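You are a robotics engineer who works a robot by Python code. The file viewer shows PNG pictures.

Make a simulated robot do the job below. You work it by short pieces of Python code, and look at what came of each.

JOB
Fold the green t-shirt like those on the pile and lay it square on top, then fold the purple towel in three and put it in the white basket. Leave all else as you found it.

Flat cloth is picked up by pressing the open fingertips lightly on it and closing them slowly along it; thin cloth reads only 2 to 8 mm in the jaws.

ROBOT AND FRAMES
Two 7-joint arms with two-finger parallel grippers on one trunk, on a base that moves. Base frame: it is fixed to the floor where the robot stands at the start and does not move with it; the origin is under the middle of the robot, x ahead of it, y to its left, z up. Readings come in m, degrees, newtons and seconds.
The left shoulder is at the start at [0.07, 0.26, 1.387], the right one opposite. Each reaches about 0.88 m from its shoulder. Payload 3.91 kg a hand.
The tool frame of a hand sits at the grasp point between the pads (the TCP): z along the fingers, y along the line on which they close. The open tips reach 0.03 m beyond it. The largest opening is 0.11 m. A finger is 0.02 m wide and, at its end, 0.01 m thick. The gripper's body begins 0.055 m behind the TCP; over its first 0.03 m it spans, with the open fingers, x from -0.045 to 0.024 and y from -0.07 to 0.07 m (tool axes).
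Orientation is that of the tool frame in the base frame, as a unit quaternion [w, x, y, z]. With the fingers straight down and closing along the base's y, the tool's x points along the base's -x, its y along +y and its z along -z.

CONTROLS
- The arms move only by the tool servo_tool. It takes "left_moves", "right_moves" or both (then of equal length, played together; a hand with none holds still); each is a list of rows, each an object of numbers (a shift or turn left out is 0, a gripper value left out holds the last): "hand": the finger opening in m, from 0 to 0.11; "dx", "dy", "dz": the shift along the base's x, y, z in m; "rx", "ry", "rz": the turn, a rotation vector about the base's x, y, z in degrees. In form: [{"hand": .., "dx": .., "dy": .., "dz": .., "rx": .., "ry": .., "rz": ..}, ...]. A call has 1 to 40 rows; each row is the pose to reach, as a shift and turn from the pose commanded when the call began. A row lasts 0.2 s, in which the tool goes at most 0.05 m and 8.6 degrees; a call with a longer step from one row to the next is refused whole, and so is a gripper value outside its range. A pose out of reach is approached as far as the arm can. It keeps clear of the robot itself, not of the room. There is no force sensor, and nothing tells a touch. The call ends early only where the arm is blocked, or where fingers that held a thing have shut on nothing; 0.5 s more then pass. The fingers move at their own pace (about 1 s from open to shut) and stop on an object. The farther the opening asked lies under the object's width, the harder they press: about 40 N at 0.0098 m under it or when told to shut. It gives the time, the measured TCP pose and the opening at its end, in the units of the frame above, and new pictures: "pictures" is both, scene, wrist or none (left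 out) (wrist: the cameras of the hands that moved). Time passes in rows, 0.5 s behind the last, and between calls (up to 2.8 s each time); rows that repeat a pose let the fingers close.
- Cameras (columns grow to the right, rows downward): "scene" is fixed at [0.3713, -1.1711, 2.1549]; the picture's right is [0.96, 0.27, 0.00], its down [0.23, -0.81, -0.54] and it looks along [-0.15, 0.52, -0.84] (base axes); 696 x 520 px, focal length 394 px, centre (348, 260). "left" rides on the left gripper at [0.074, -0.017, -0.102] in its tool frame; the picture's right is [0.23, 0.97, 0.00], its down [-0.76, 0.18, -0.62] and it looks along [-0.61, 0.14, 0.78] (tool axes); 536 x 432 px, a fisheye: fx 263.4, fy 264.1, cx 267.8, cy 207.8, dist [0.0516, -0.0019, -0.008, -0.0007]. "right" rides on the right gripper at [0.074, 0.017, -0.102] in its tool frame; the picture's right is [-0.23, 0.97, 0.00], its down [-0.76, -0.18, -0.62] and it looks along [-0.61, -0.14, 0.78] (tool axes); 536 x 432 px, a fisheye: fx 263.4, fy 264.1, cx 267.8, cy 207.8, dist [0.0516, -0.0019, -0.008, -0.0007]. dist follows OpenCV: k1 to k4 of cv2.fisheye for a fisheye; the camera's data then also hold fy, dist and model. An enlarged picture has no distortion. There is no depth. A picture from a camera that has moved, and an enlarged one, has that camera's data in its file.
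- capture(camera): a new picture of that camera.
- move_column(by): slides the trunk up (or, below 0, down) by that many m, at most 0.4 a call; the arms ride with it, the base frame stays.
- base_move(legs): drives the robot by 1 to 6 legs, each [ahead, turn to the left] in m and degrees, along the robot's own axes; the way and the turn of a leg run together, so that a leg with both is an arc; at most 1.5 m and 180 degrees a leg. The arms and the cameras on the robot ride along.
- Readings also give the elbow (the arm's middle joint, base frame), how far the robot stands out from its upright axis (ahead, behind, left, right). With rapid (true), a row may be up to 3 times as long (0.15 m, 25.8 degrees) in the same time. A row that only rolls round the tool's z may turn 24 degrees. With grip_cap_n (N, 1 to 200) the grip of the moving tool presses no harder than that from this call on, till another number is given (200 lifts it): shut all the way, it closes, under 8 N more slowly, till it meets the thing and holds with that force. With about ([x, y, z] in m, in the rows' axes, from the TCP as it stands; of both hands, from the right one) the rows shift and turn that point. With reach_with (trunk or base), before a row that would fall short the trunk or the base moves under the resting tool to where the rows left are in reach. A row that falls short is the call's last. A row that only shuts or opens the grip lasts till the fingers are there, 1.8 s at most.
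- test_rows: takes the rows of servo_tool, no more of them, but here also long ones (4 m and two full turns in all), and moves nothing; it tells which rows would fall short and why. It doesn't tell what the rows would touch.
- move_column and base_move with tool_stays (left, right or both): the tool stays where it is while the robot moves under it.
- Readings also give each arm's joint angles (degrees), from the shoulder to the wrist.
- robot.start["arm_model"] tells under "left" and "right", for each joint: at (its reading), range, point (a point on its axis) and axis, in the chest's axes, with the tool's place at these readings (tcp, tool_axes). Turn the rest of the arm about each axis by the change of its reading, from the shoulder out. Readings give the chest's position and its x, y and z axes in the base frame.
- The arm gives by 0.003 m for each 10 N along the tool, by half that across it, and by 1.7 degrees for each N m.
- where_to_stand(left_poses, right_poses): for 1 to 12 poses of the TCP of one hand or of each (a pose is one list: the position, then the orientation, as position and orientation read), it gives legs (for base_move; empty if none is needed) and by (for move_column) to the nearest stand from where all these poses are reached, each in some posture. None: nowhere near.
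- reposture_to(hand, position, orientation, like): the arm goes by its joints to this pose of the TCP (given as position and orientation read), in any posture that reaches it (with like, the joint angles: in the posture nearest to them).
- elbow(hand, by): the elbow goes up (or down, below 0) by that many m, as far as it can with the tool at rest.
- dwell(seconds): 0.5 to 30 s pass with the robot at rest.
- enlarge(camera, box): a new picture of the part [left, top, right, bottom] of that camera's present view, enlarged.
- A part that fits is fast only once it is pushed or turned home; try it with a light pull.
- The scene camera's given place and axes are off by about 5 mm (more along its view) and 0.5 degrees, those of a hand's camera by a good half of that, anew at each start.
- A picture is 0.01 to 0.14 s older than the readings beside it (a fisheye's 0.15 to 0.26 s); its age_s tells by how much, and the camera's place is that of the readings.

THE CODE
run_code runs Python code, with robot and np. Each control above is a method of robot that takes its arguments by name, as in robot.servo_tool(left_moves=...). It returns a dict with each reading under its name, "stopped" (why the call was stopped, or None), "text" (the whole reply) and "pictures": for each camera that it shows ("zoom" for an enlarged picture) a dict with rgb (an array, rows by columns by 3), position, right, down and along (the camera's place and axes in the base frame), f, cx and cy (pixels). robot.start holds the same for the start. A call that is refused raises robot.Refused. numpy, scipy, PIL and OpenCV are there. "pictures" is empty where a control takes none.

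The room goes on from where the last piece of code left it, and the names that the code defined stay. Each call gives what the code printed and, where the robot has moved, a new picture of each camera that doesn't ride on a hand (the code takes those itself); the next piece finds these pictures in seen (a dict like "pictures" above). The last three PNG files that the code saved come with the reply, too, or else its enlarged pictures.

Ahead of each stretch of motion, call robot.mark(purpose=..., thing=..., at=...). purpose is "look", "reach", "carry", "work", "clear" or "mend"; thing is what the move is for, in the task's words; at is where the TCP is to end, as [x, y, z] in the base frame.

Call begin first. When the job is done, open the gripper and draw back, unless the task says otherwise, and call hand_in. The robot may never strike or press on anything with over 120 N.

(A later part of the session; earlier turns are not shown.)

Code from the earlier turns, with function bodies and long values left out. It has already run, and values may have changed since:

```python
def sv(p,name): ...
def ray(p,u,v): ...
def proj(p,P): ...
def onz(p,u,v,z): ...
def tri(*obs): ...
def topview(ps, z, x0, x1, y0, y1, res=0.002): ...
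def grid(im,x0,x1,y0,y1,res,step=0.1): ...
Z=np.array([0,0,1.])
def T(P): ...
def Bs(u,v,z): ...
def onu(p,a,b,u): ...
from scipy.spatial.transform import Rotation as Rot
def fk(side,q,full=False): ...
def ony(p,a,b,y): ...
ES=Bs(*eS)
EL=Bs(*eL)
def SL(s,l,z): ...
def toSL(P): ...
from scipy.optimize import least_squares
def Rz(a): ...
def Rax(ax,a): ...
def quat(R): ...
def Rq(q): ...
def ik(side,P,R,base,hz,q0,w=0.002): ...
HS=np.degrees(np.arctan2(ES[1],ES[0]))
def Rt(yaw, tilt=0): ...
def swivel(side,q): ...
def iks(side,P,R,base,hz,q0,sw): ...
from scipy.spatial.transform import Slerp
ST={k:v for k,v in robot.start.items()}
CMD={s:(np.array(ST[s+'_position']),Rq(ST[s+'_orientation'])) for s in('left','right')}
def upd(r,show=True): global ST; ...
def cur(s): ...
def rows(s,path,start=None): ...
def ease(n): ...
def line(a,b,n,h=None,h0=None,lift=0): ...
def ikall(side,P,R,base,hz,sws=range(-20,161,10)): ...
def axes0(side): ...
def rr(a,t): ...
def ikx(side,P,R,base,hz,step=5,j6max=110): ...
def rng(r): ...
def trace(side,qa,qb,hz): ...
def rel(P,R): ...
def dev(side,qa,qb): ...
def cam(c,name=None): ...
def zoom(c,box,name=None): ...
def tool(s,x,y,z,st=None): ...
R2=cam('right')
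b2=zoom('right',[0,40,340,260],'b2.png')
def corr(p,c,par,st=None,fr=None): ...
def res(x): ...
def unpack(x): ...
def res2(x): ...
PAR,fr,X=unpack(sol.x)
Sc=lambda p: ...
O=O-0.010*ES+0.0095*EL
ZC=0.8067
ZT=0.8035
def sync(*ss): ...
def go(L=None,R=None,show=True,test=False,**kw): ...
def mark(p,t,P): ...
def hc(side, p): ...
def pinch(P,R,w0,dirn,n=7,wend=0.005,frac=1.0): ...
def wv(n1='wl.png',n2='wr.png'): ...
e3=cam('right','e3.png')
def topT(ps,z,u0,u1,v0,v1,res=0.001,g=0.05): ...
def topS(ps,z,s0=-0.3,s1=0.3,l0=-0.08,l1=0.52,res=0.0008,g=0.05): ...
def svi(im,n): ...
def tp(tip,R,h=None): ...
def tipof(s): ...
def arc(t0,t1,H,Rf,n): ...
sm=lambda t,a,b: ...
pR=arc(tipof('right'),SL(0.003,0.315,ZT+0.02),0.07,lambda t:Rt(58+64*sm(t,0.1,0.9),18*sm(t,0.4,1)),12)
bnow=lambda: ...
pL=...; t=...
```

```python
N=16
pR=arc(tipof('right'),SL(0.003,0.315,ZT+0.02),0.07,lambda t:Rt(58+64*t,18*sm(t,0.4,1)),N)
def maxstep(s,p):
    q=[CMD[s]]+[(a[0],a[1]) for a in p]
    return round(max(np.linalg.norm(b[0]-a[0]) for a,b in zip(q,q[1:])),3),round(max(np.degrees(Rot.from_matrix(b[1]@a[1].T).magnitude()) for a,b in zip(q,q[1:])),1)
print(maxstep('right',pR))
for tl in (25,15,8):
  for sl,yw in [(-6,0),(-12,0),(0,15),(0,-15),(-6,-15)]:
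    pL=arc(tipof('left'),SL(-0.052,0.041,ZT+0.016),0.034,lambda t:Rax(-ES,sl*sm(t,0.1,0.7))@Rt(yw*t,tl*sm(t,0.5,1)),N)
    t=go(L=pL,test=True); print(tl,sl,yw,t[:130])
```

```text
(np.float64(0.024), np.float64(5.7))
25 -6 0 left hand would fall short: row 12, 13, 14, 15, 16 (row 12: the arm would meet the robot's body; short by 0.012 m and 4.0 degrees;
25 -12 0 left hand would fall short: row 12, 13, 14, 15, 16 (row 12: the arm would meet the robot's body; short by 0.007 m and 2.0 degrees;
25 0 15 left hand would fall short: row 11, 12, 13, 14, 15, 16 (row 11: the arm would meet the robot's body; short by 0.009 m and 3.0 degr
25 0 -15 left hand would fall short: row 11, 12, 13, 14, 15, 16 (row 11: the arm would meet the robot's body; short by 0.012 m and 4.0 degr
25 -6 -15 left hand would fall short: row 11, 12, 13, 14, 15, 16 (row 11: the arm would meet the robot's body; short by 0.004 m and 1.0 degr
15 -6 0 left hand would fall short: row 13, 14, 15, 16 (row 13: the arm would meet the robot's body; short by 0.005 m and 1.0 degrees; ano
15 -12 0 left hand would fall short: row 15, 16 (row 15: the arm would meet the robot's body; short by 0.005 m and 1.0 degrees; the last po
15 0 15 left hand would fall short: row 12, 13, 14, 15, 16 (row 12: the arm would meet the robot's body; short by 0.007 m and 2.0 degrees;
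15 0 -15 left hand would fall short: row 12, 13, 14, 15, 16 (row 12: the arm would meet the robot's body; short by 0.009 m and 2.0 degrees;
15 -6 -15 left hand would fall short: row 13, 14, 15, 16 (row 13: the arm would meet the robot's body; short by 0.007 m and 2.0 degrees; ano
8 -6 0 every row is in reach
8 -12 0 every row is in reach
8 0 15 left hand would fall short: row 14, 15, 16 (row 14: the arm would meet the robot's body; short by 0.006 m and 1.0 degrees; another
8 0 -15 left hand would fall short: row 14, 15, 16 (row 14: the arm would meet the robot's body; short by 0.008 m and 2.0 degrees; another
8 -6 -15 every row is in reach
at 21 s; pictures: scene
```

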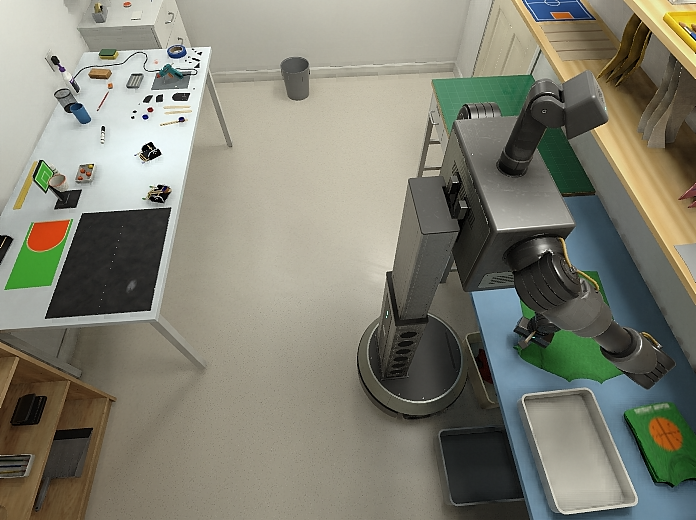

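```python
pL=arc(tipof('left'),SL(-0.055,0.041,ZT+0.017),0.033,lambda t:Rax(-ES,-6*sm(t,0.1,0.7))@Rt(0,8*sm(t,0.5,1)),N)
t=go(L=pL,R=pR,test=True); print(t)
if 'every row' in t:
    mark('work','green t-shirt',pR[-1][0])
    go(L=pL,R=pR)
    f1=cam('left','f1.png');f2=cam('right','f2.png');f3=zoom('scene',[490,250,670,400],'f3.png')
```

```text
every row is in reach
left SL [-0.0501  0.0437  0.8497] T [ 0.7696 -0.5285  0.8497] w 0.0046 q [18.1, -7.5, -28.6, 68.6, -2.3, -97.3, 23.6] elbow [ 0.5216 -0.403   1.079 ]
right SL [0.0131 0.3147 0.8515] T [ 0.7991 -0.8052  0.8515] w 0.0041 q [68.8, 11.9, -127.0, 56.3, -53.6, 18.6, 27.3] elbow [ 0.7342 -0.9092  1.273 ]
base [0.5058, -0.4602, 21.5] [ 0.3147 -0.6071] chest z 1.4253 t 25.1
at 25 s; pictures: scene, f1.png, f2.png, f3.png
```

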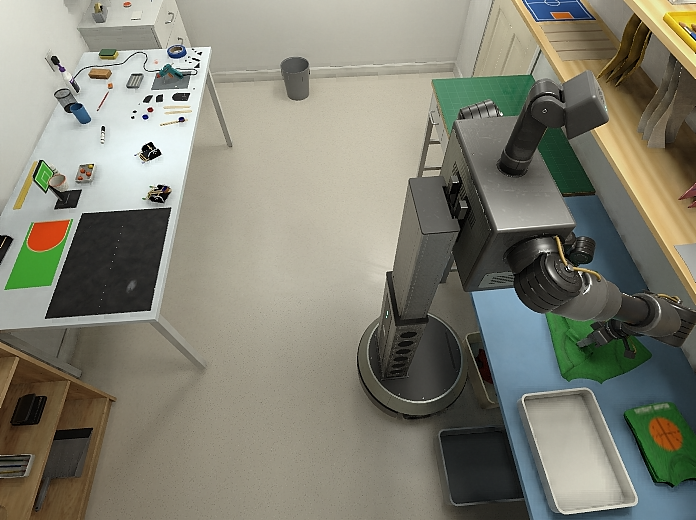

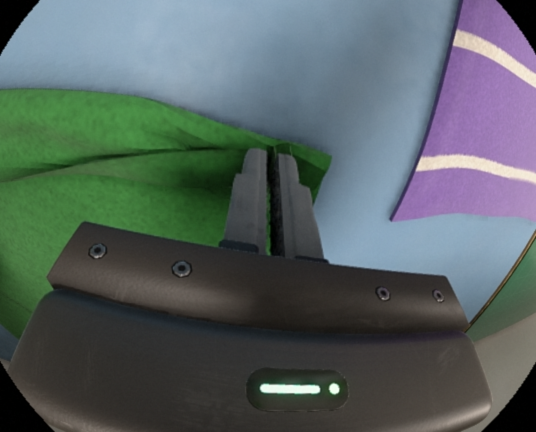

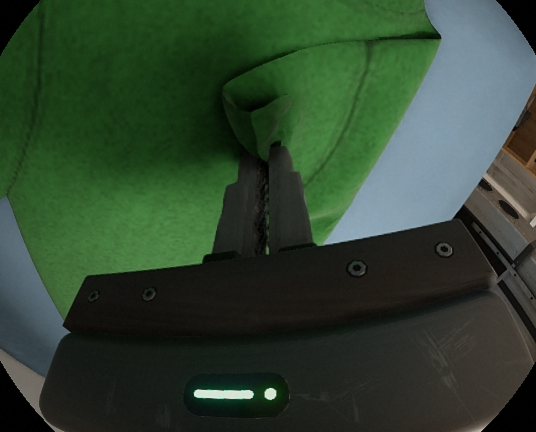

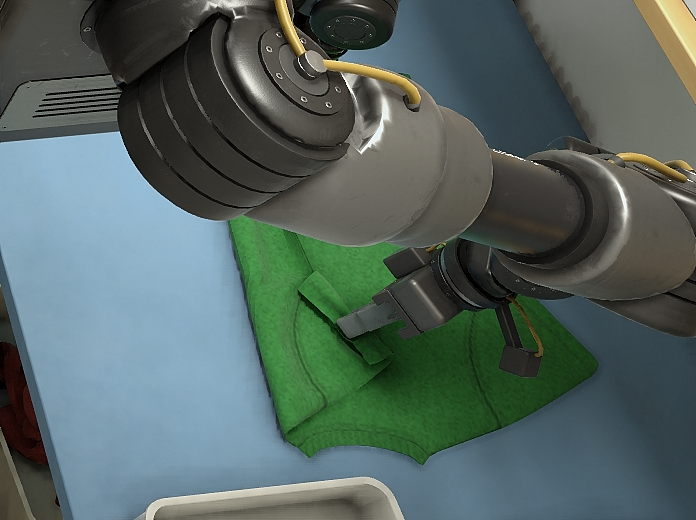

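```python
f3c=Sc(f3)
for k,q in dict(nN=(309,458),nF=(423,464),cuffF=(598,366),shF=(499,428),fold_sh=(283,436),fold_mid=(229,222)).items(): print(k,toSL(onz(f3c,*q,ZC)))
f1c=hc('left',f1); f2c=hc('right',f2)
for q in [(331,157),(200,115),(140,97),(10,89)]: print('L',toSL(onz(f1c,*q,ZC+0.002)))
for q in [(440,38),(322,245),(424,8)]: print('R',toSL(onz(f2c,*q,ZC+0.002)))
svi(topS([f1c],ZC+0.003),'t1.png'); svi(topS([f3c],ZC+0.003),'t2.png')
g1=zoom('left',[120,70,360,250],'g1.png')
```

```text
nN [-0.0656  0.446   0.8067]
nF [0.0436 0.447  0.8067]
cuffF [0.2496 0.34   0.8067]
shF [0.129  0.4082 0.8067]
fold_sh [-0.0857  0.4254  0.8067]
fold_mid [-0.0871  0.1953  0.8067]
L [-0.0645  0.0008  0.8087]
L [-0.0756  0.0845  0.8087]
L [-0.0817  0.1199  0.8087]
L [-0.0837  0.215   0.8087]
R [-0.0889  0.4274  0.8087]
R [-0.0936  0.2252  0.8087]
R [-0.0633  0.4363  0.8087]
at 25 s; pictures: t1.png, t2.png, g1.png
```

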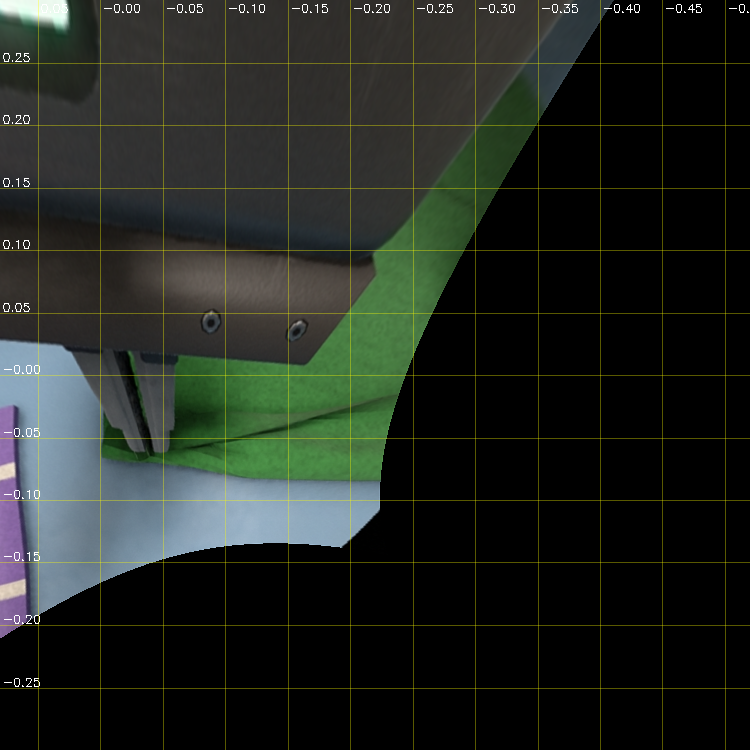

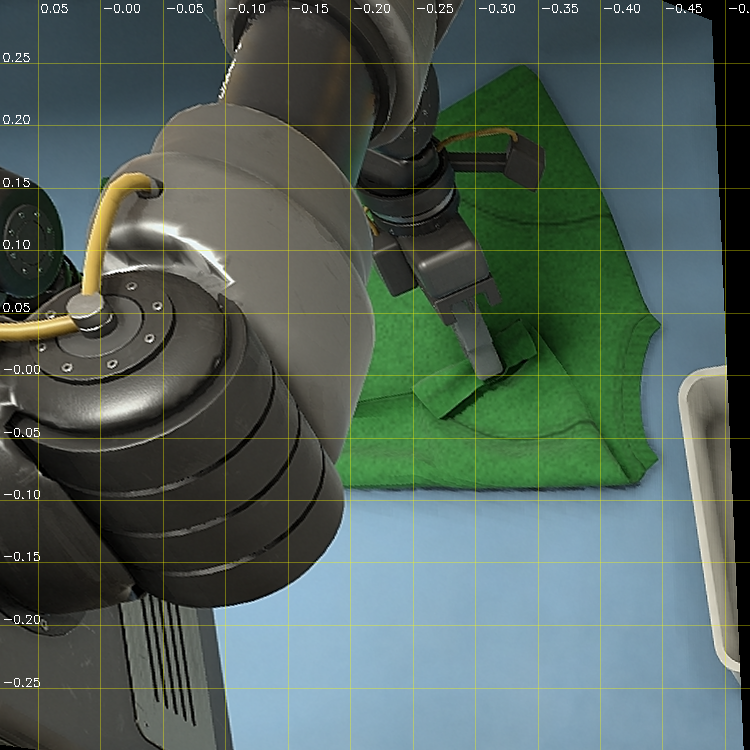

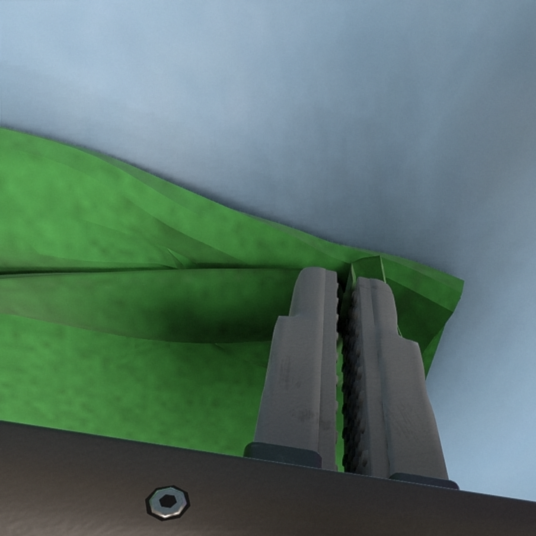

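```python
e3c=corr(e3,'R',PAR,ST); print('neck after pinch',toSL(onz(e3,22,180,ZC)),toSL(onz(R2,*proj(R2,onz(b2,229,367,ZC)),ZC)))
from scipy.interpolate import CubicSpline
def spl(pts,Rs,n,h=None):
    pts=np.array(pts); d=np.r_[0,np.cumsum(np.linalg.norm(np.diff(pts,axis=0),axis=1)+1e-4)]; d/=d[-1]
    cs=CubicSpline(d,pts,bc_type='natural'); sl=Slerp(d,Rot.from_matrix(Rs))
    return [tp(cs(min(t,1)),sl(min(t,1)).as_matrix(),h) for t in ease(n)]
RL=CMD['left'][1]; RR=CMD['right'][1]
pL=spl([tipof('left'),SL(-0.080,0.040,ZT+0.048),SL(-0.078,0.040,ZT+0.036),SL(-0.068,0.040,ZT+0.024)],[RL]*4,9)
pR=spl([tipof('right'),SL(-0.045,0.315,ZT+0.066),SL(-0.034,0.315,ZT+0.045),SL(-0.019,0.315,ZT+0.02)],[RR]*4,9)
t=go(L=pL,R=pR,test=True); print(t,maxstep('left',pL),maxstep('right',pR))
if 'every row' in t:
    mark('mend','green t-shirt',pR[-1][0])
    go(L=pL,R=pR)
    f1=cam('left','f1.png');f2=cam('right','f2.png');f3=zoom('scene',[490,250,670,400])
    svi(topS([Sc(f3)],ZC+0.003),'t2.png')
```

```text
neck after pinch [-0.0585  0.4475  0.8067] [-0.0535  0.4533  0.8067]
every row is in reach (np.float64(0.011), np.float64(0.0)) (np.float64(0.02), np.float64(0.0))
left SL [-0.0629  0.0431  0.8568] T [ 0.757  -0.5263  0.8568] w 0.0046 q [16.1, -6.9, -28.9, 72.9, -2.2, -100.0, 23.7] elbow [ 0.51   -0.3998  1.074 ]
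right SL [-0.0087  0.3147  0.8522] T [ 0.7774 -0.8025  0.8522] w 0.0041 q [68.5, 14.7, -124.1, 63.3, -54.4, 13.2, 29.6] elbow [ 0.7311 -0.9262  1.272 ]
base [0.5058, -0.4602, 21.5] [ 0.3147 -0.6071] chest z 1.4253 t 27.4
at 27 s; pictures: scene, f1.png, f2.png, t2.png
```

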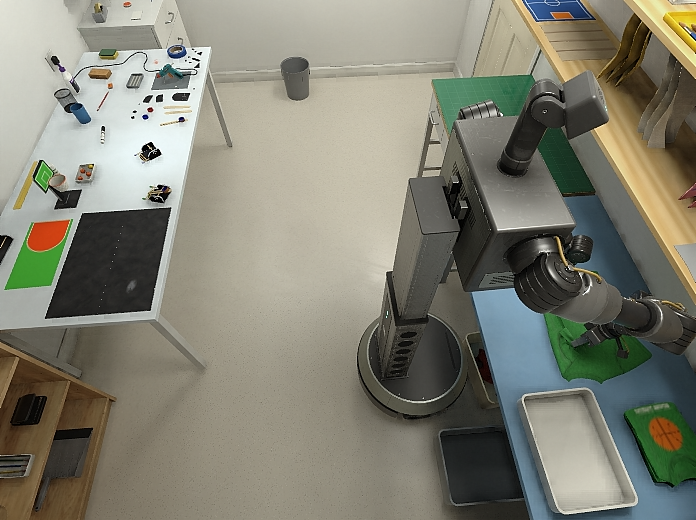

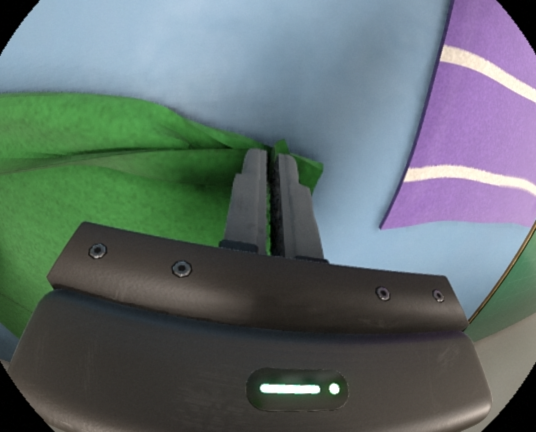

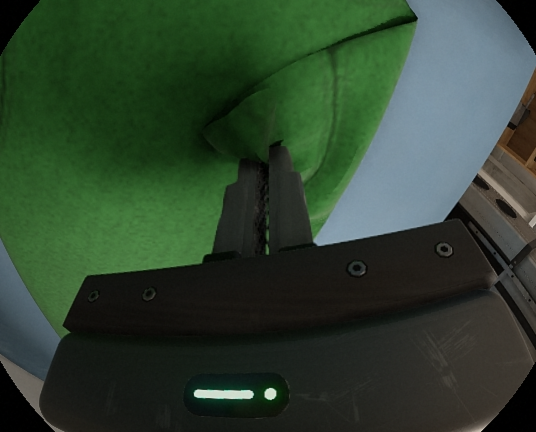

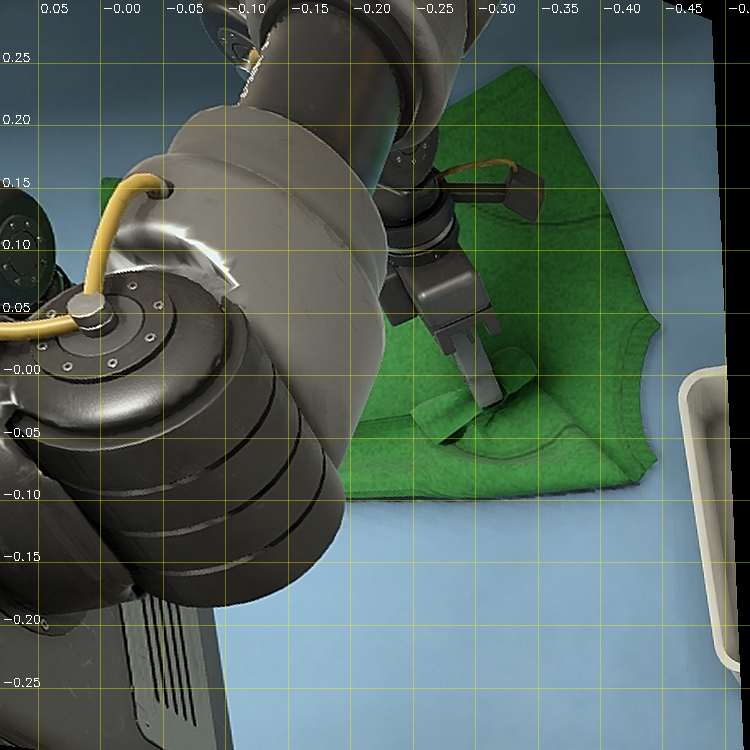

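```python
tL=tipof('left'); tR=tipof('right'); dS=0.847*ES-0.53*EL
pL=[tp(tL,RL,0.018),tp(tL+ES*0.003,RL,0.03),tp(tL+ES*0.014-Z*0.004,RL,0.034),tp(tL+ES*0.03-Z*0.006,RL,0.034),tp(tL+ES*0.046,RL@Rax([0,1,0],0),0.034),tp(tL+ES*0.055+Z*0.02,Rt(0,3),0.034),tp(tL+ES*0.058+Z*0.04,Rt(0,-3),0.034)]
pR=[tp(tR,RR,0.018),tp(tR+dS*0.004,RR,0.03),tp(tR+dS*0.014,RR,0.036),tp(tR+dS*0.028+Z*0.004,RR,0.036),tp(tR+dS*0.042+Z*0.015,Rt(122,12),0.036),tp(tR+dS*0.052+Z*0.032,Rt(122,6),0.036),tp(tR+dS*0.058+Z*0.048,Rt(122,0),0.036)]
for i in range(2,5): pL[i]=tp(pL[i][0]+0.03*RL[:,2],Rax(-ES,-6)@Rt(0,8-(i-1)*2.5),0.034)
pL[5]=tp(tL+ES*0.055+Z*0.02,Rax(-ES,-4)@Rt(0,-4),0.034); pL[6]=tp(tL+ES*0.06+Z*0.04,Rax(-ES,-2)@Rt(0,-9),0.034)
t=go(L=pL,R=pR,test=True); print(t,maxstep('left',pL),maxstep('right',pR))
if 'every row' in t:
    mark('clear','green t-shirt',pR[-1][0])
    go(L=pL,R=pR)
    f1=cam('left','f1.png');f2=cam('right','f2.png');f3=zoom('scene',[490,250,670,400])
    svi(topS([Sc(f3)],ZC+0.003),'t2.png')
```

```text
every row is in reach (np.float64(0.021), np.float64(5.4)) (np.float64(0.019), np.float64(6.0))
left SL [-0.0113  0.041   0.8968] T [ 0.8085 -0.5306  0.8968] w 0.0339 q [16.0, -3.5, -30.7, 82.8, -1.9, -90.9, 24.5] elbow [ 0.5085 -0.3779  1.071 ]
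right SL [0.0319 0.284  0.9014] T [ 0.8214 -0.777   0.9014] w 0.0362 q [75.2, 17.2, -122.3, 79.8, -51.6, -7.9, 40.3] elbow [ 0.7436 -0.9414  1.316 ]
base [0.5058, -0.4602, 21.5] [ 0.3147 -0.6071] chest z 1.4258 t 29.9
at 30 s; pictures: scene, f1.png, f2.png, t2.png
```

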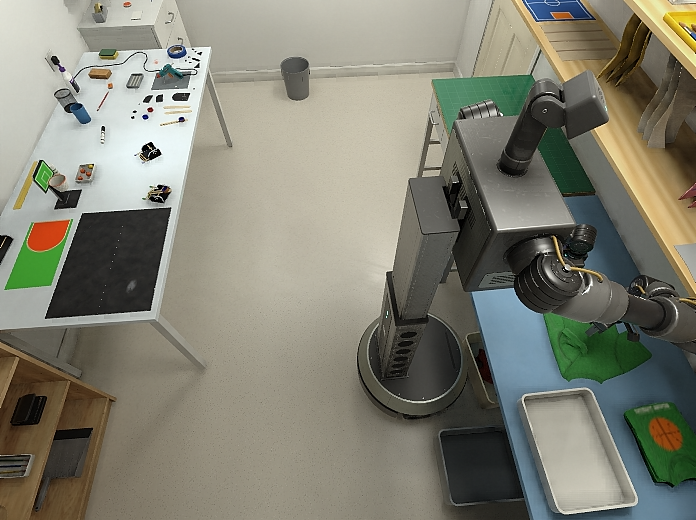

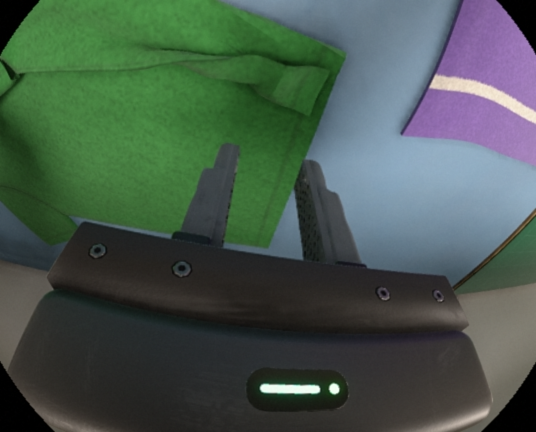

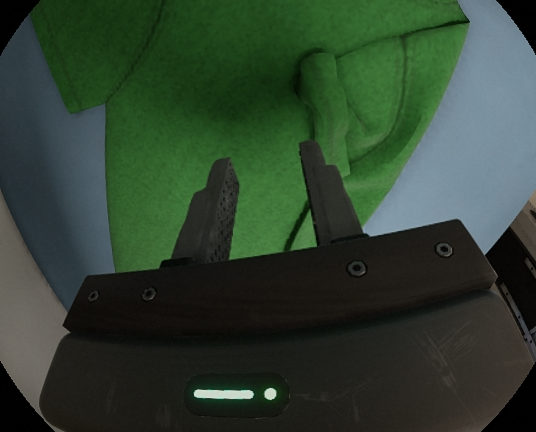

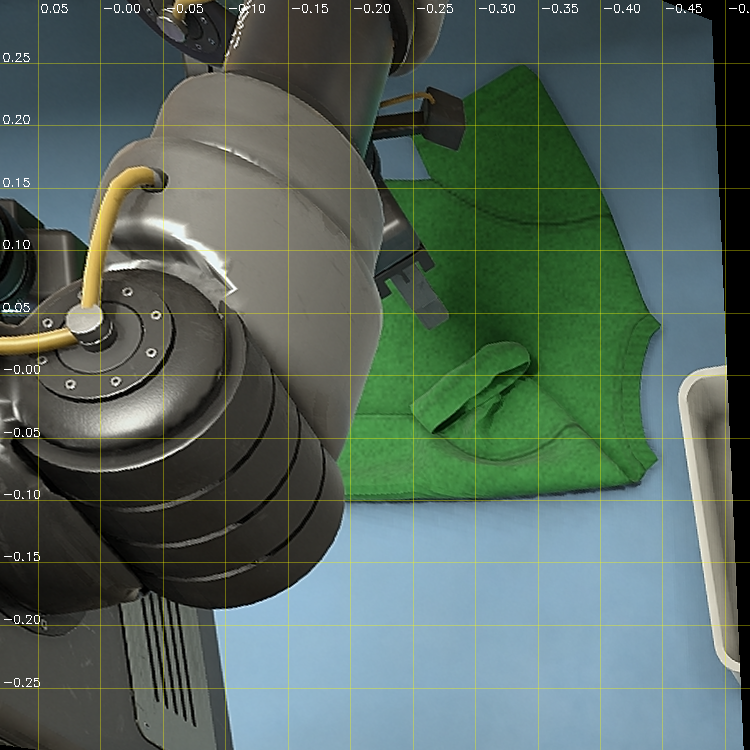

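```python
g1=zoom('left',[110,0,370,150],'g1.png'); g2=zoom('right',[270,0,480,230],'g2.png')
svi(topS([hc('left',f1),hc('left',g1)],ZC+0.003,s0=-0.15,s1=0.2,l0=-0.05,l1=0.35,res=0.0005),'t1.png')
```

```text
at 30 s; pictures: g1.png, g2.png, t1.png
```

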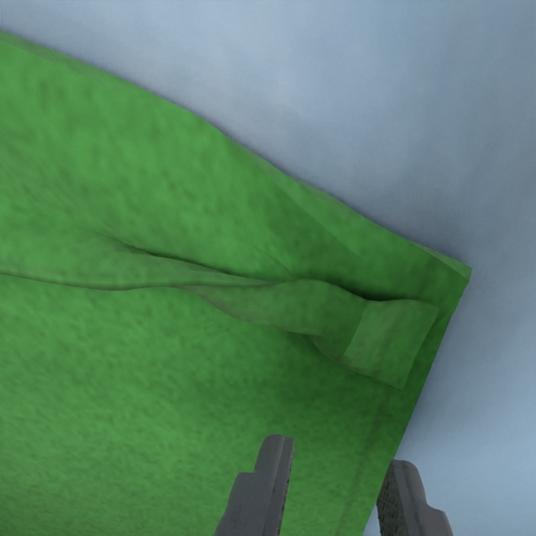

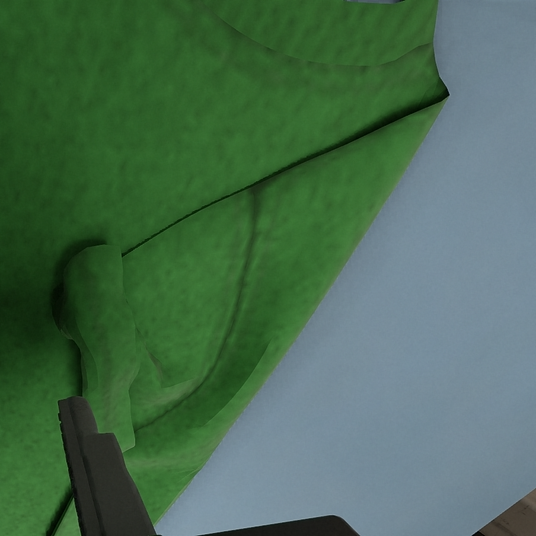

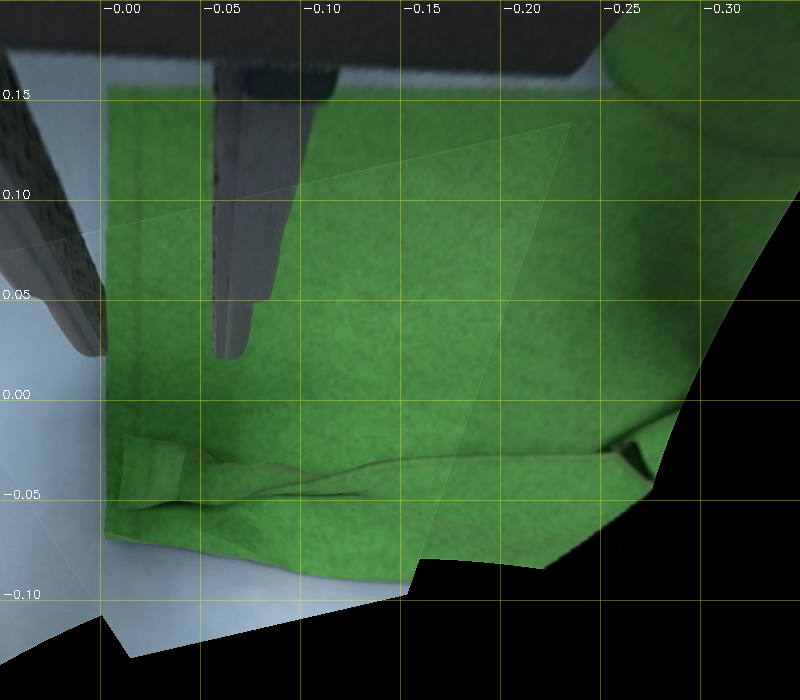

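```python
zs_=0.8098
dn=0.81*ES-0.59*EL
a0=SL(-0.040,0.319,zs_); l0=SL(-0.066,0.034,zs_)
def seq(s,keys):
    out=[]; a=CMD[s]
    for tip,R,n,h in keys:
        b=tp(tip,R)[:2]; sl=Slerp([0,1],Rot.from_matrix([a[1],b[1]]))
        for k in range(1,n+1): out.append((a[0]+(b[0]-a[0])*k/n,sl(k/n).as_matrix(),h))
        a=b
    return out
pR=seq('right',[(a0+Z*0.025+dn*0.004,Rt(124),3,0.004),(a0+Z*0.006,Rt(124),1,0.004),(a0,Rt(124),1,0.004),(a0+dn*0.10,Rt(124),7,0.004),(a0+dn*0.12+Z*0.018,Rt(123),1,0.012),(a0+dn*0.13+Z*0.06,Rt(122),2,0.02)])
pL=seq('left',[(l0+Z*0.025+ES*0.004,Rt(0),3,0.02),(l0+Z*0.006,Rt(0),1,0.02),(l0,Rt(0),1,0.02),(l0+ES*0.105,Rt(0,-8),7,0.02),(l0+ES*0.12+Z*0.018,Rt(0,-12),1,0.02),(l0+ES*0.128+Z*0.06,Rt(0,-18),2,0.02)])
t=go(L=pL,R=pR,test=True); print(t,maxstep('left',pL),maxstep('right',pR))
for i in (11,14): print([(round(o['sw']),T(o['E']).round(2).tolist(),T(o['J']).round(2).tolist()) for o in ikx('right',pR[i][0],pR[i][1],bnow(),1.425,step=5) if 100<o['sw']<135])
if 'every row' in t:
    mark('mend','green t-shirt',pR[-1][0])
    go(L=pL,R=pR)
    f1=cam('left','f1.png');f2=cam('right','f2.png');f3=zoom('scene',[490,250,670,400])
    svi(topS([Sc(f3)],ZC+0.003),'t2.png')
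```

```text
every row is in reach (np.float64(0.022), np.float64(4.0)) (np.float64(0.028), np.float64(1.0))
[(106, [0.71, -0.92, 1.22], [0.85, -0.77, 1.1]), (114, [0.71, -0.91, 1.23], [0.85, -0.77, 1.1]), (120, [0.72, -0.91, 1.25], [0.84, -0.76, 1.11]), (127, [0.73, -0.9, 1.26], [0.84, -0.76, 1.11]), (133, [0.74, -0.89, 1.27], [0.84, -0.76, 1.11])]
[(103, [0.72, -0.91, 1.25], [0.88, -0.76, 1.16]), (111, [0.73, -0.91, 1.27], [0.87, -0.75, 1.17]), (119, [0.74, -0.9, 1.28], [0.87, -0.75, 1.17]), (127, [0.75, -0.9, 1.3], [0.86, -0.74, 1.17]), (133, [0.75, -0.89, 1.32], [0.86, -0.74, 1.17])]
left SL [0.0538 0.0337 0.8976] T [ 0.874  -0.5313  0.8976] w 0.02 q [20.9, -4.4, -28.6, 74.5, -0.2, -78.2, 21.2] elbow [ 0.5387 -0.3827  1.083 ]
right SL [0.0667 0.2421 0.8995] T [ 0.8611 -0.7398  0.8995] w 0.02 q [72.3, 10.5, -116.1, 64.9, -56.3, -4.2, 33.4] elbow [ 0.7454 -0.8963  1.297 ]
base [0.5058, -0.4602, 21.5] [ 0.3147 -0.6071] chest z 1.4249 t 33.4
at 33 s; pictures: scene, f1.png, f2.png, t2.png
```

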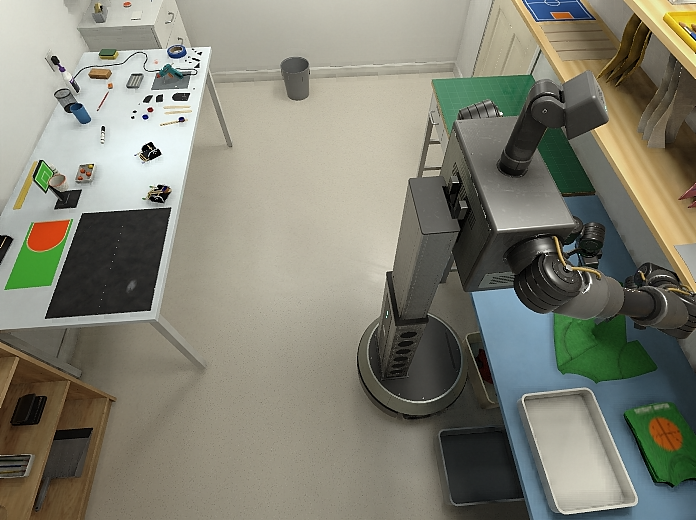

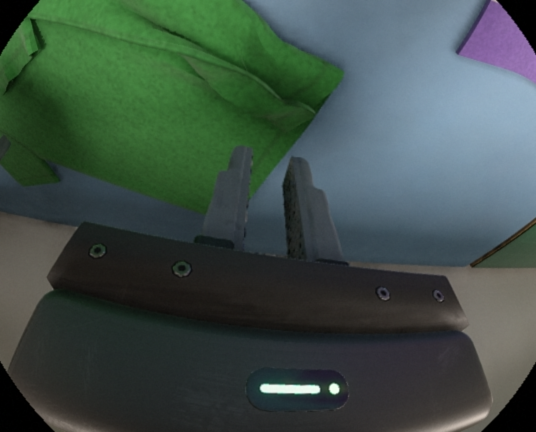

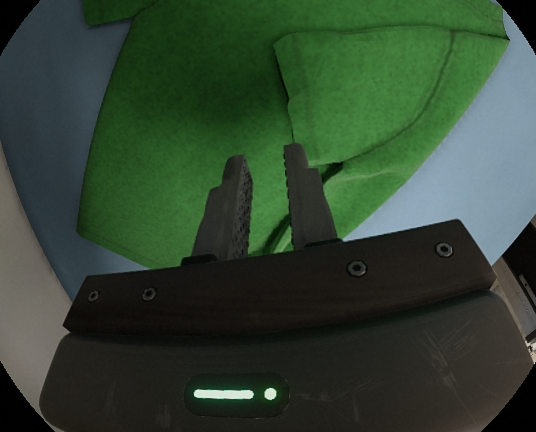

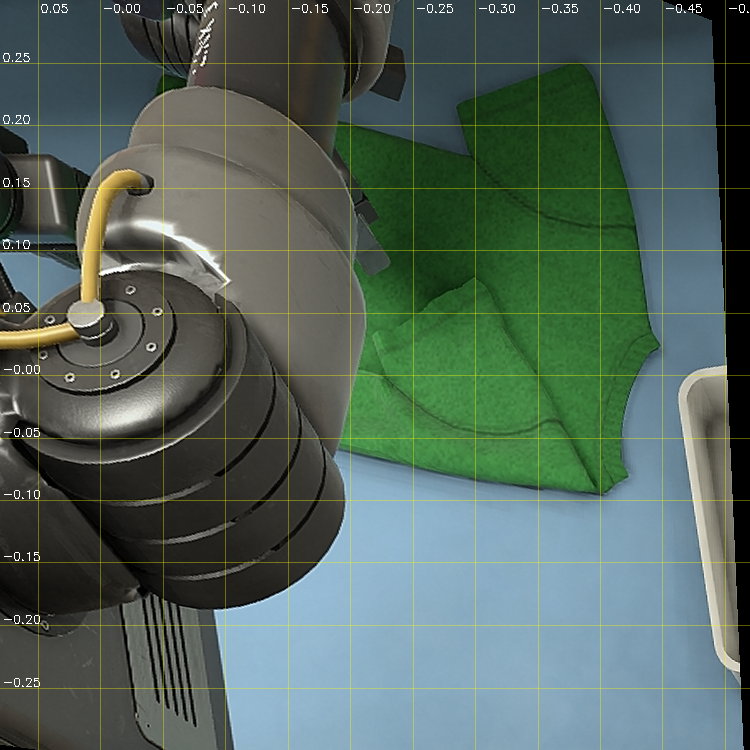

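```python
g1=zoom('left',[120,0,380,215],'g1.png')
svi(topT([hc('left',f1),hc('left',g1)],ZC+0.003,0.68,1.15,-0.95,-0.4,0.0007),'t1.png')
svi(topT([hc('right',f2)],ZC+0.003,0.62,1.15,-1.0,-0.4,0.0007),'t2.png')
```

```text
at 33 s; pictures: g1.png, t1.png, t2.png
```

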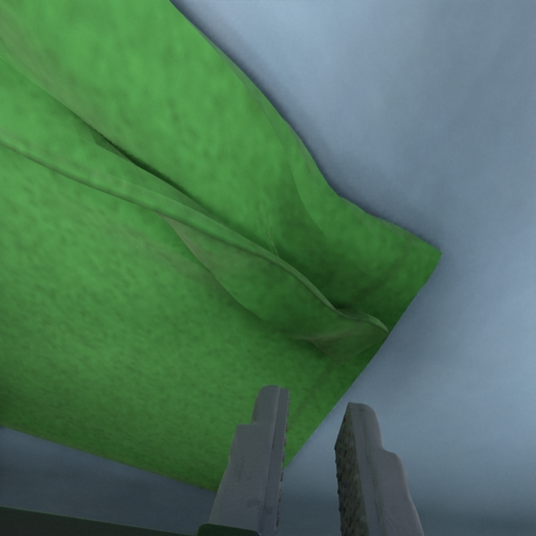

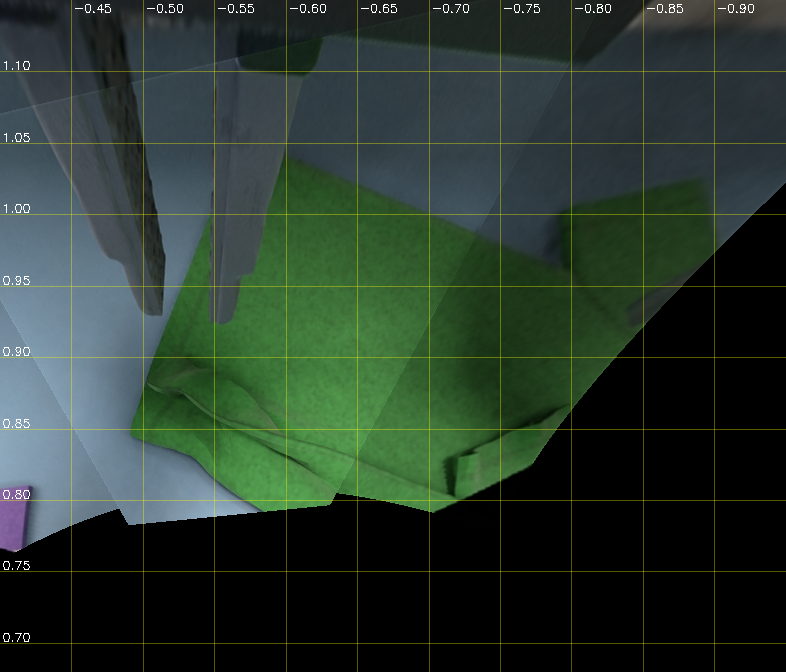

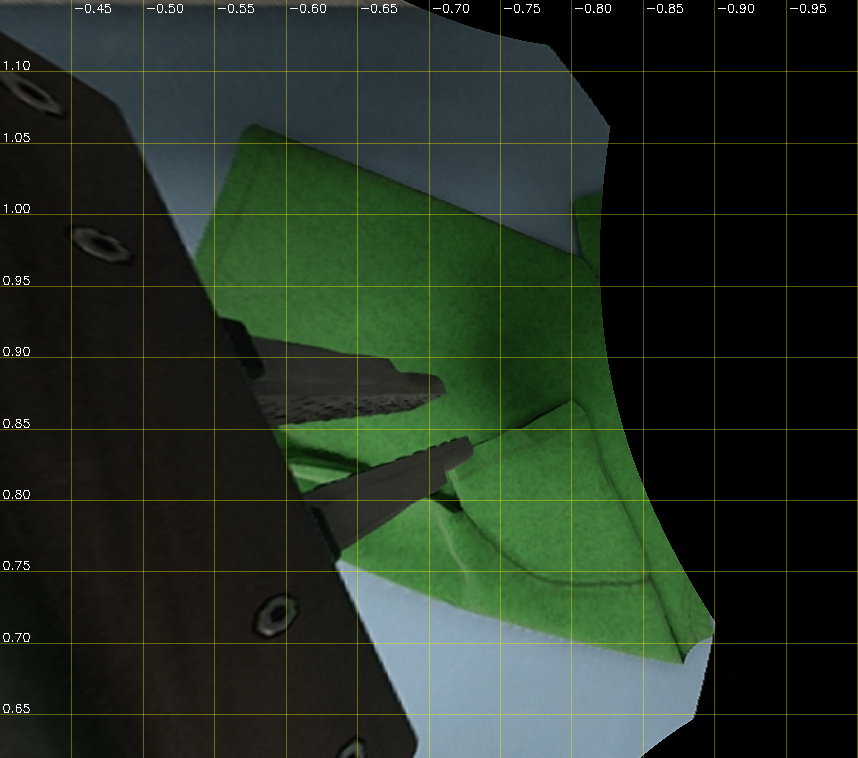

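```python
MAT=dict(hemN=(-0.1665,0.0),hemF=(0.1665,0.0),pitF=(0.1663,0.263),pitN=(-0.167,0.264),cuffF_lo=(0.2045,0.246),cuffF_hi=(0.2595,0.339),neckN=(-0.0543,0.4505),neckF=(0.0543,0.4505),shF=(0.1412,0.4075))
def fitframe(pts):
    A=np.array([MAT[k] for k in pts]); B=np.array([np.array(v)[:2] for v in pts.values()])
    def f(x):
        es=np.array([np.cos(x[2]),np.sin(x[2])]); el=np.array([es[1],-es[0]])
        return (x[:2]+A[:,:1]*es+A[:,1:]*el-B).ravel()
    r=least_squares(f,[O[0],O[1],np.radians(HS)]); print('resid',np.round(r.fun*1000)); return r.x
def setframe(x):
    global O,ES,EL,HS
    O=np.array([x[0],x[1],0]); ES=np.array([np.cos(x[2]),np.sin(x[2]),0]); EL=np.array([ES[1],-ES[0],0]); HS=np.degrees(x[2]); print('frame',T(O),HS)
fx=fitframe(dict(hemF=Bs(1.066,-0.571,0),pitF=SL(0.174,0.298,0),neckN=SL(-0.082,0.421,0),neckF=SL(0.025,0.448,0),cuffF_lo=SL(0.217,0.285,0),cuffF_hi=SL(0.249,0.39,0)))
setframe(fx)
mA=toSL(Bs(0.925,-0.548,0)); mB=toSL(Bs(0.83,-0.865,0)); print(mA,mB)
hA=np.radians(20.3-6); oA=Bs(0.705,-0.462,0); fxA=np.array([oA[0],oA[1],hA])
def inframe(x,s,l,z):
    es=np.array([np.cos(x[2]),np.sin(x[2]),0]); el=np.array([es[1],-es[0],0]); return np.array([x[0],x[1],0])+s*es+l*el+z*Z
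print(T(inframe(fxA,0,0.45,0)),T(inframe(fxA,-0.09,0.43,0)),T(inframe(fxA,0.22,0.3,0)))
RLp=Rt(8,-24); RRp=Rt(135,0)
zL=0.8025+0.0095*np.sin(np.radians(24))+0.0005; zR=0.803
pL=seq('left',[(SL(mA[0],mA[1],zL+0.02),RLp,3,0.02),(SL(mA[0],mA[1],zL+0.005),RLp,1,0.02),(SL(mA[0],mA[1],zL),RLp,1,0.02)])
pR=seq('right',[(SL(mB[0],mB[1],zR+0.025),RRp,3,0.012),(SL(mB[0],mB[1],zR+0.006),RRp,1,0.012),(SL(mB[0],mB[1],zR),RRp,1,0.012)])
dL=[];dR_=[]
for t in ease(12):
    x=fx+(fxA-fx)*min(t,1); Rr=Rz(np.degrees(x[2]-fx[2]))
    dL.append(tp(inframe(x,mA[0],mA[1],zL),Rr@RLp,0.02)); dR_.append(tp(inframe(x,mB[0],mB[1],zR),Rr@RRp,0.012))
print(go(L=pL+dL,R=pR+dR_,test=True),maxstep('left',pL+dL),maxstep('right',pR+dR_))
```

```text
resid [-4.  6.  4.  3. -1.  0. -3. -1.  4. -4.  1. -4.]
frame [ 0.9099 -0.5012  0.    ] -1.737849114521397
[0.0316 0.0377 0.    ] [0.0625 0.3672 0.    ]
[ 0.658  -0.9095  0.    ] [ 0.5705 -0.8802  0.    ] [ 0.8924 -0.7834  0.    ]
every row is in reach (np.float64(0.021), np.float64(3.3)) (np.float64(0.045), np.float64(1.7))
at 33 s; pictures: scene
```

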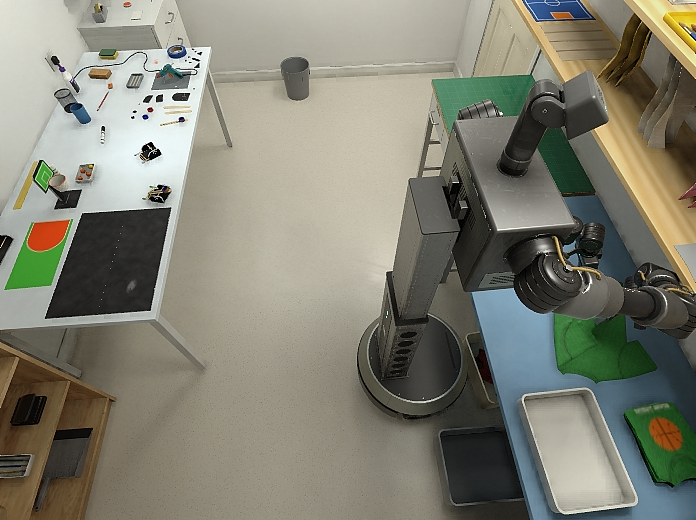

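```python
mark('mend','green t-shirt',dR_[-1][0])
go(L=pL,R=pR)
print('lag',cur('left')[0]-CMD['left'][0],cur('right')[0]-CMD['right'][0])
h1,h2=wv()
```

```text
left SL [0.0198 0.0379 0.8344] T [ 0.914  -0.5438  0.8344] w 0.02 q [26.5, -7.2, -24.2, 50.7, -5.6, -53.7, 15.9] elbow [ 0.5714 -0.398   1.105 ]
right SL [0.0633 0.3668 0.833 ] T [ 0.8309 -0.8649  0.833 ] w 0.0119 q [65.8, 23.1, -120.2, 65.2, -45.3, -5.4, 24.3] elbow [ 0.7123 -0.98    1.266 ]
base [0.5057, -0.4603, 21.5] [ 0.3146 -0.6072] chest z 1.4268 t 35.0
lag [ 0.0004 -0.0002  0.0001] [ 0.0009  0.0004 -0.    ]
at 35 s; pictures: scene, wl.png, wr.png
```

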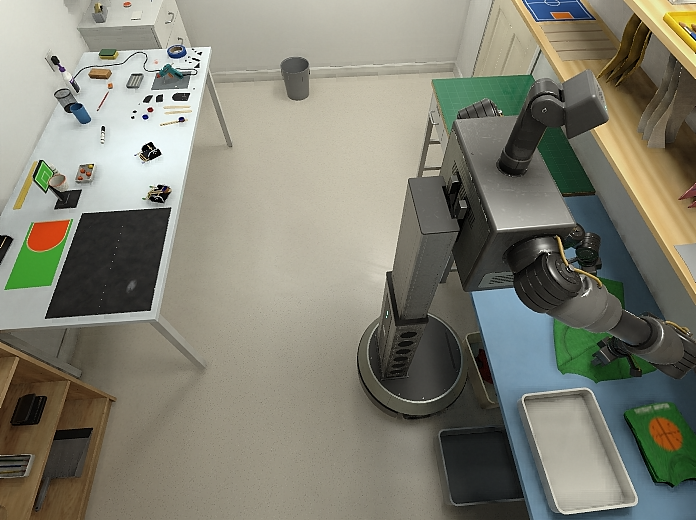

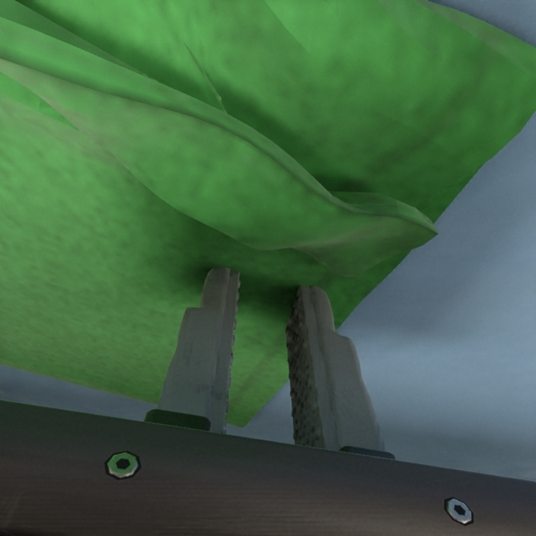

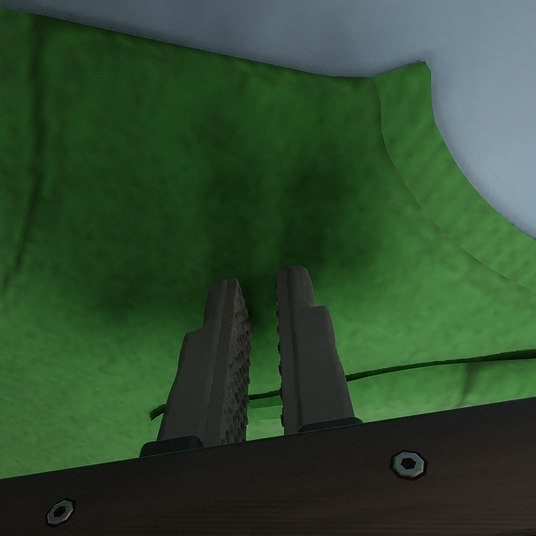

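```python
dL=[(P-Z*0.001,R,h) for P,R,h in dL]; dR_=[(P-Z*0.001,R,h) for P,R,h in dR_]
go(L=dL[:3],R=dR_[:3])
print('lag',cur('left')[0]-CMD['left'][0],cur('right')[0]-CMD['right'][0])
h3,h4=wv()
```

```text
left SL [-0.0182  0.0443  0.8343] T [ 0.8764 -0.5354  0.8343] w 0.0197 q [18.9, -4.8, -25.9, 63.3, -2.8, -58.2, 17.4] elbow [ 0.5276 -0.3839  1.079 ]
right SL [0.0427 0.3699 0.8329] T [ 0.8107 -0.8601  0.8329] w 0.0119 q [66.6, 24.2, -122.5, 70.9, -43.9, -7.7, 24.9] elbow [ 0.712  -0.9863  1.269 ]
base [0.5058, -0.4602, 21.5] [ 0.3147 -0.6071] chest z 1.4257 t 36.1
lag [0.0009 0.0003 0.001 ] [0.0006 0.0013 0.0009]
at 36 s; pictures: scene, wl.png, wr.png
```

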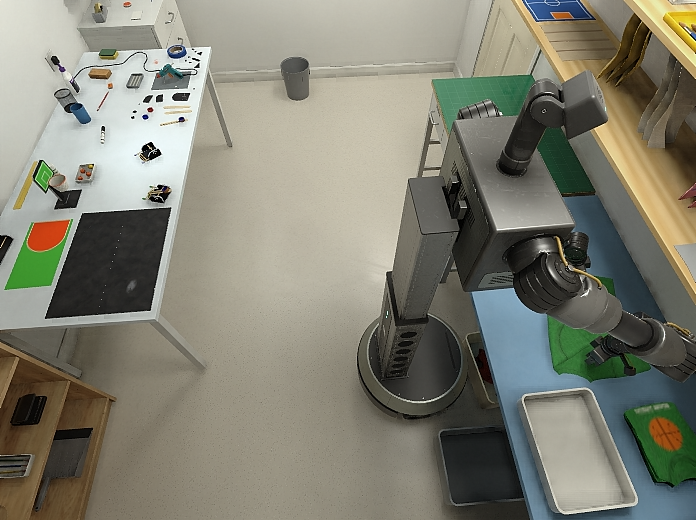

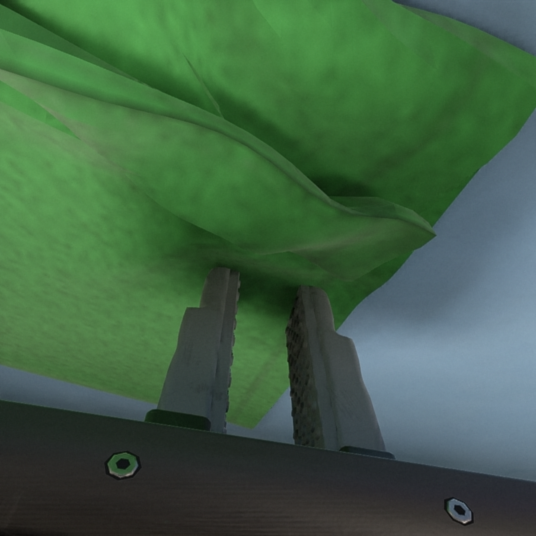

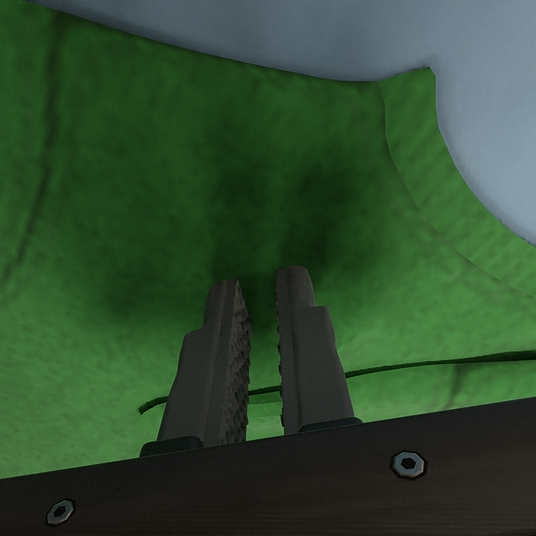

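```python
go(L=dL[3:],R=dR_[3:])
setframe(fxA)
h5=cam('left','h5.png'); h6=zoom('left',[150,20,410,220],'h6.png'); ST6=ST
f3=zoom('scene',[470,240,670,400],'f3.png')
```

```text
left SL [-0.1742  0.0714  0.8343] T [ 0.7216 -0.502   0.8343] w 0.02 q [0.2, 7.9, -44.0, 92.8, 21.9, -66.6, 24.2] elbow [ 0.4012 -0.3104  1.049 ]
right SL [-0.0424  0.3761  0.8327] T [ 0.7295 -0.8339  0.8327] w 0.0119 q [64.0, 27.2, -121.9, 88.0, -44.9, -21.9, 20.9] elbow [ 0.6988 -1.0048  1.259 ]
base [0.5058, -0.4602, 21.5] [ 0.3147 -0.6071] chest z 1.4268 t 38.4
frame [ 0.705 -0.462  0.   ] 14.3
at 38 s; pictures: scene, h5.png, h6.png, f3.png
```

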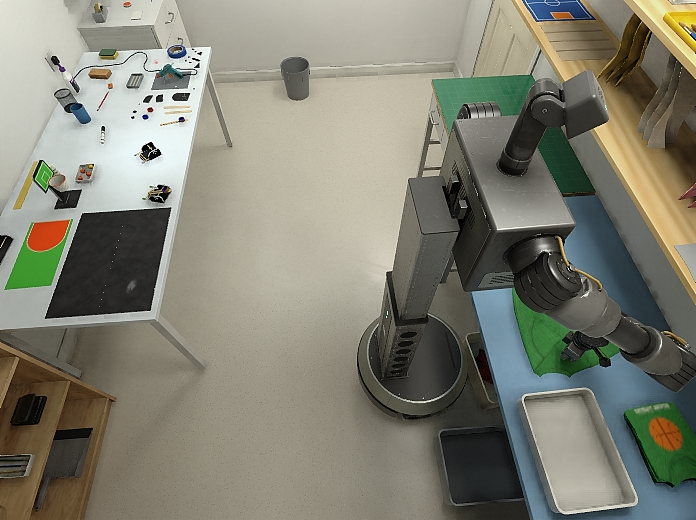

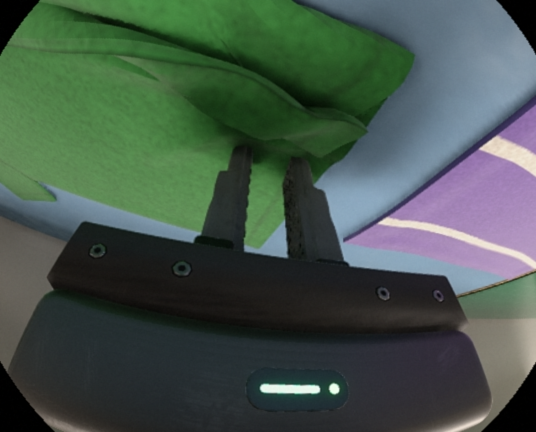

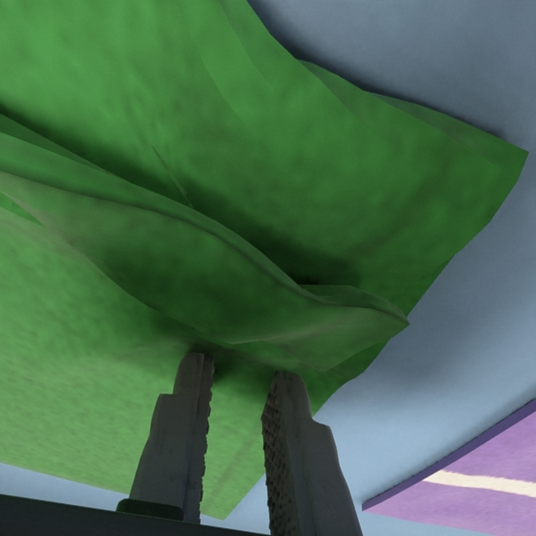

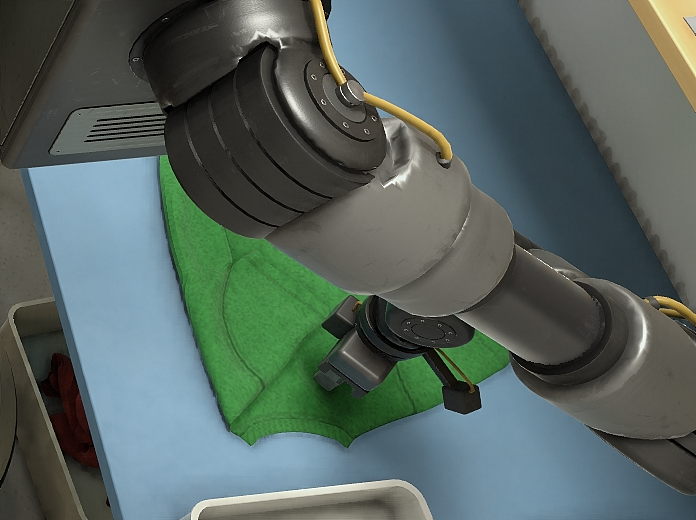

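```python
t0=tipof('left')
keys=[(t0+Z*0.012,CMD['left'][1],1,0.02),(t0+Z*0.045,Rt(-8,-19),2,0.025),(SL(0.0,0.028,0.862),Rt(-48,-8),6,0.035),(SL(-0.02,0.022,0.858),Rt(-90,0),6,0.035)]
pL=seq('left',keys); t=go(L=pL,test=True); print(t,maxstep('left',pL))
if 'every row' in t:
    mark('mend','green t-shirt',pL[-1][0]); go(L=pL)
    i1=cam('left','i1.png'); i2=zoom('left',[150,90,390,270],'i2.png'); ST7=ST
```

```text
every row is in reach (np.float64(0.017), np.float64(8.4))
left SL [-0.0194  0.0219  0.8878] T [ 0.6834 -0.4817  0.8878] w 0.0348 q [-1.9, -4.8, -14.8, 101.3, -25.1, -101.9, -57.7] elbow [ 0.3964 -0.3812  1.05  ]
right SL [0.0633 0.3673 0.8327] T [ 0.7296 -0.8339  0.8327] w 0.0119 q [64.0, 27.2, -121.9, 88.0, -44.9, -21.9, 20.9] elbow [ 0.6988 -1.0048  1.259 ]
base [0.5058, -0.4602, 21.5] [ 0.3147 -0.6071] chest z 1.4266 t 42.0
at 42 s; pictures: scene, i1.png, i2.png
```

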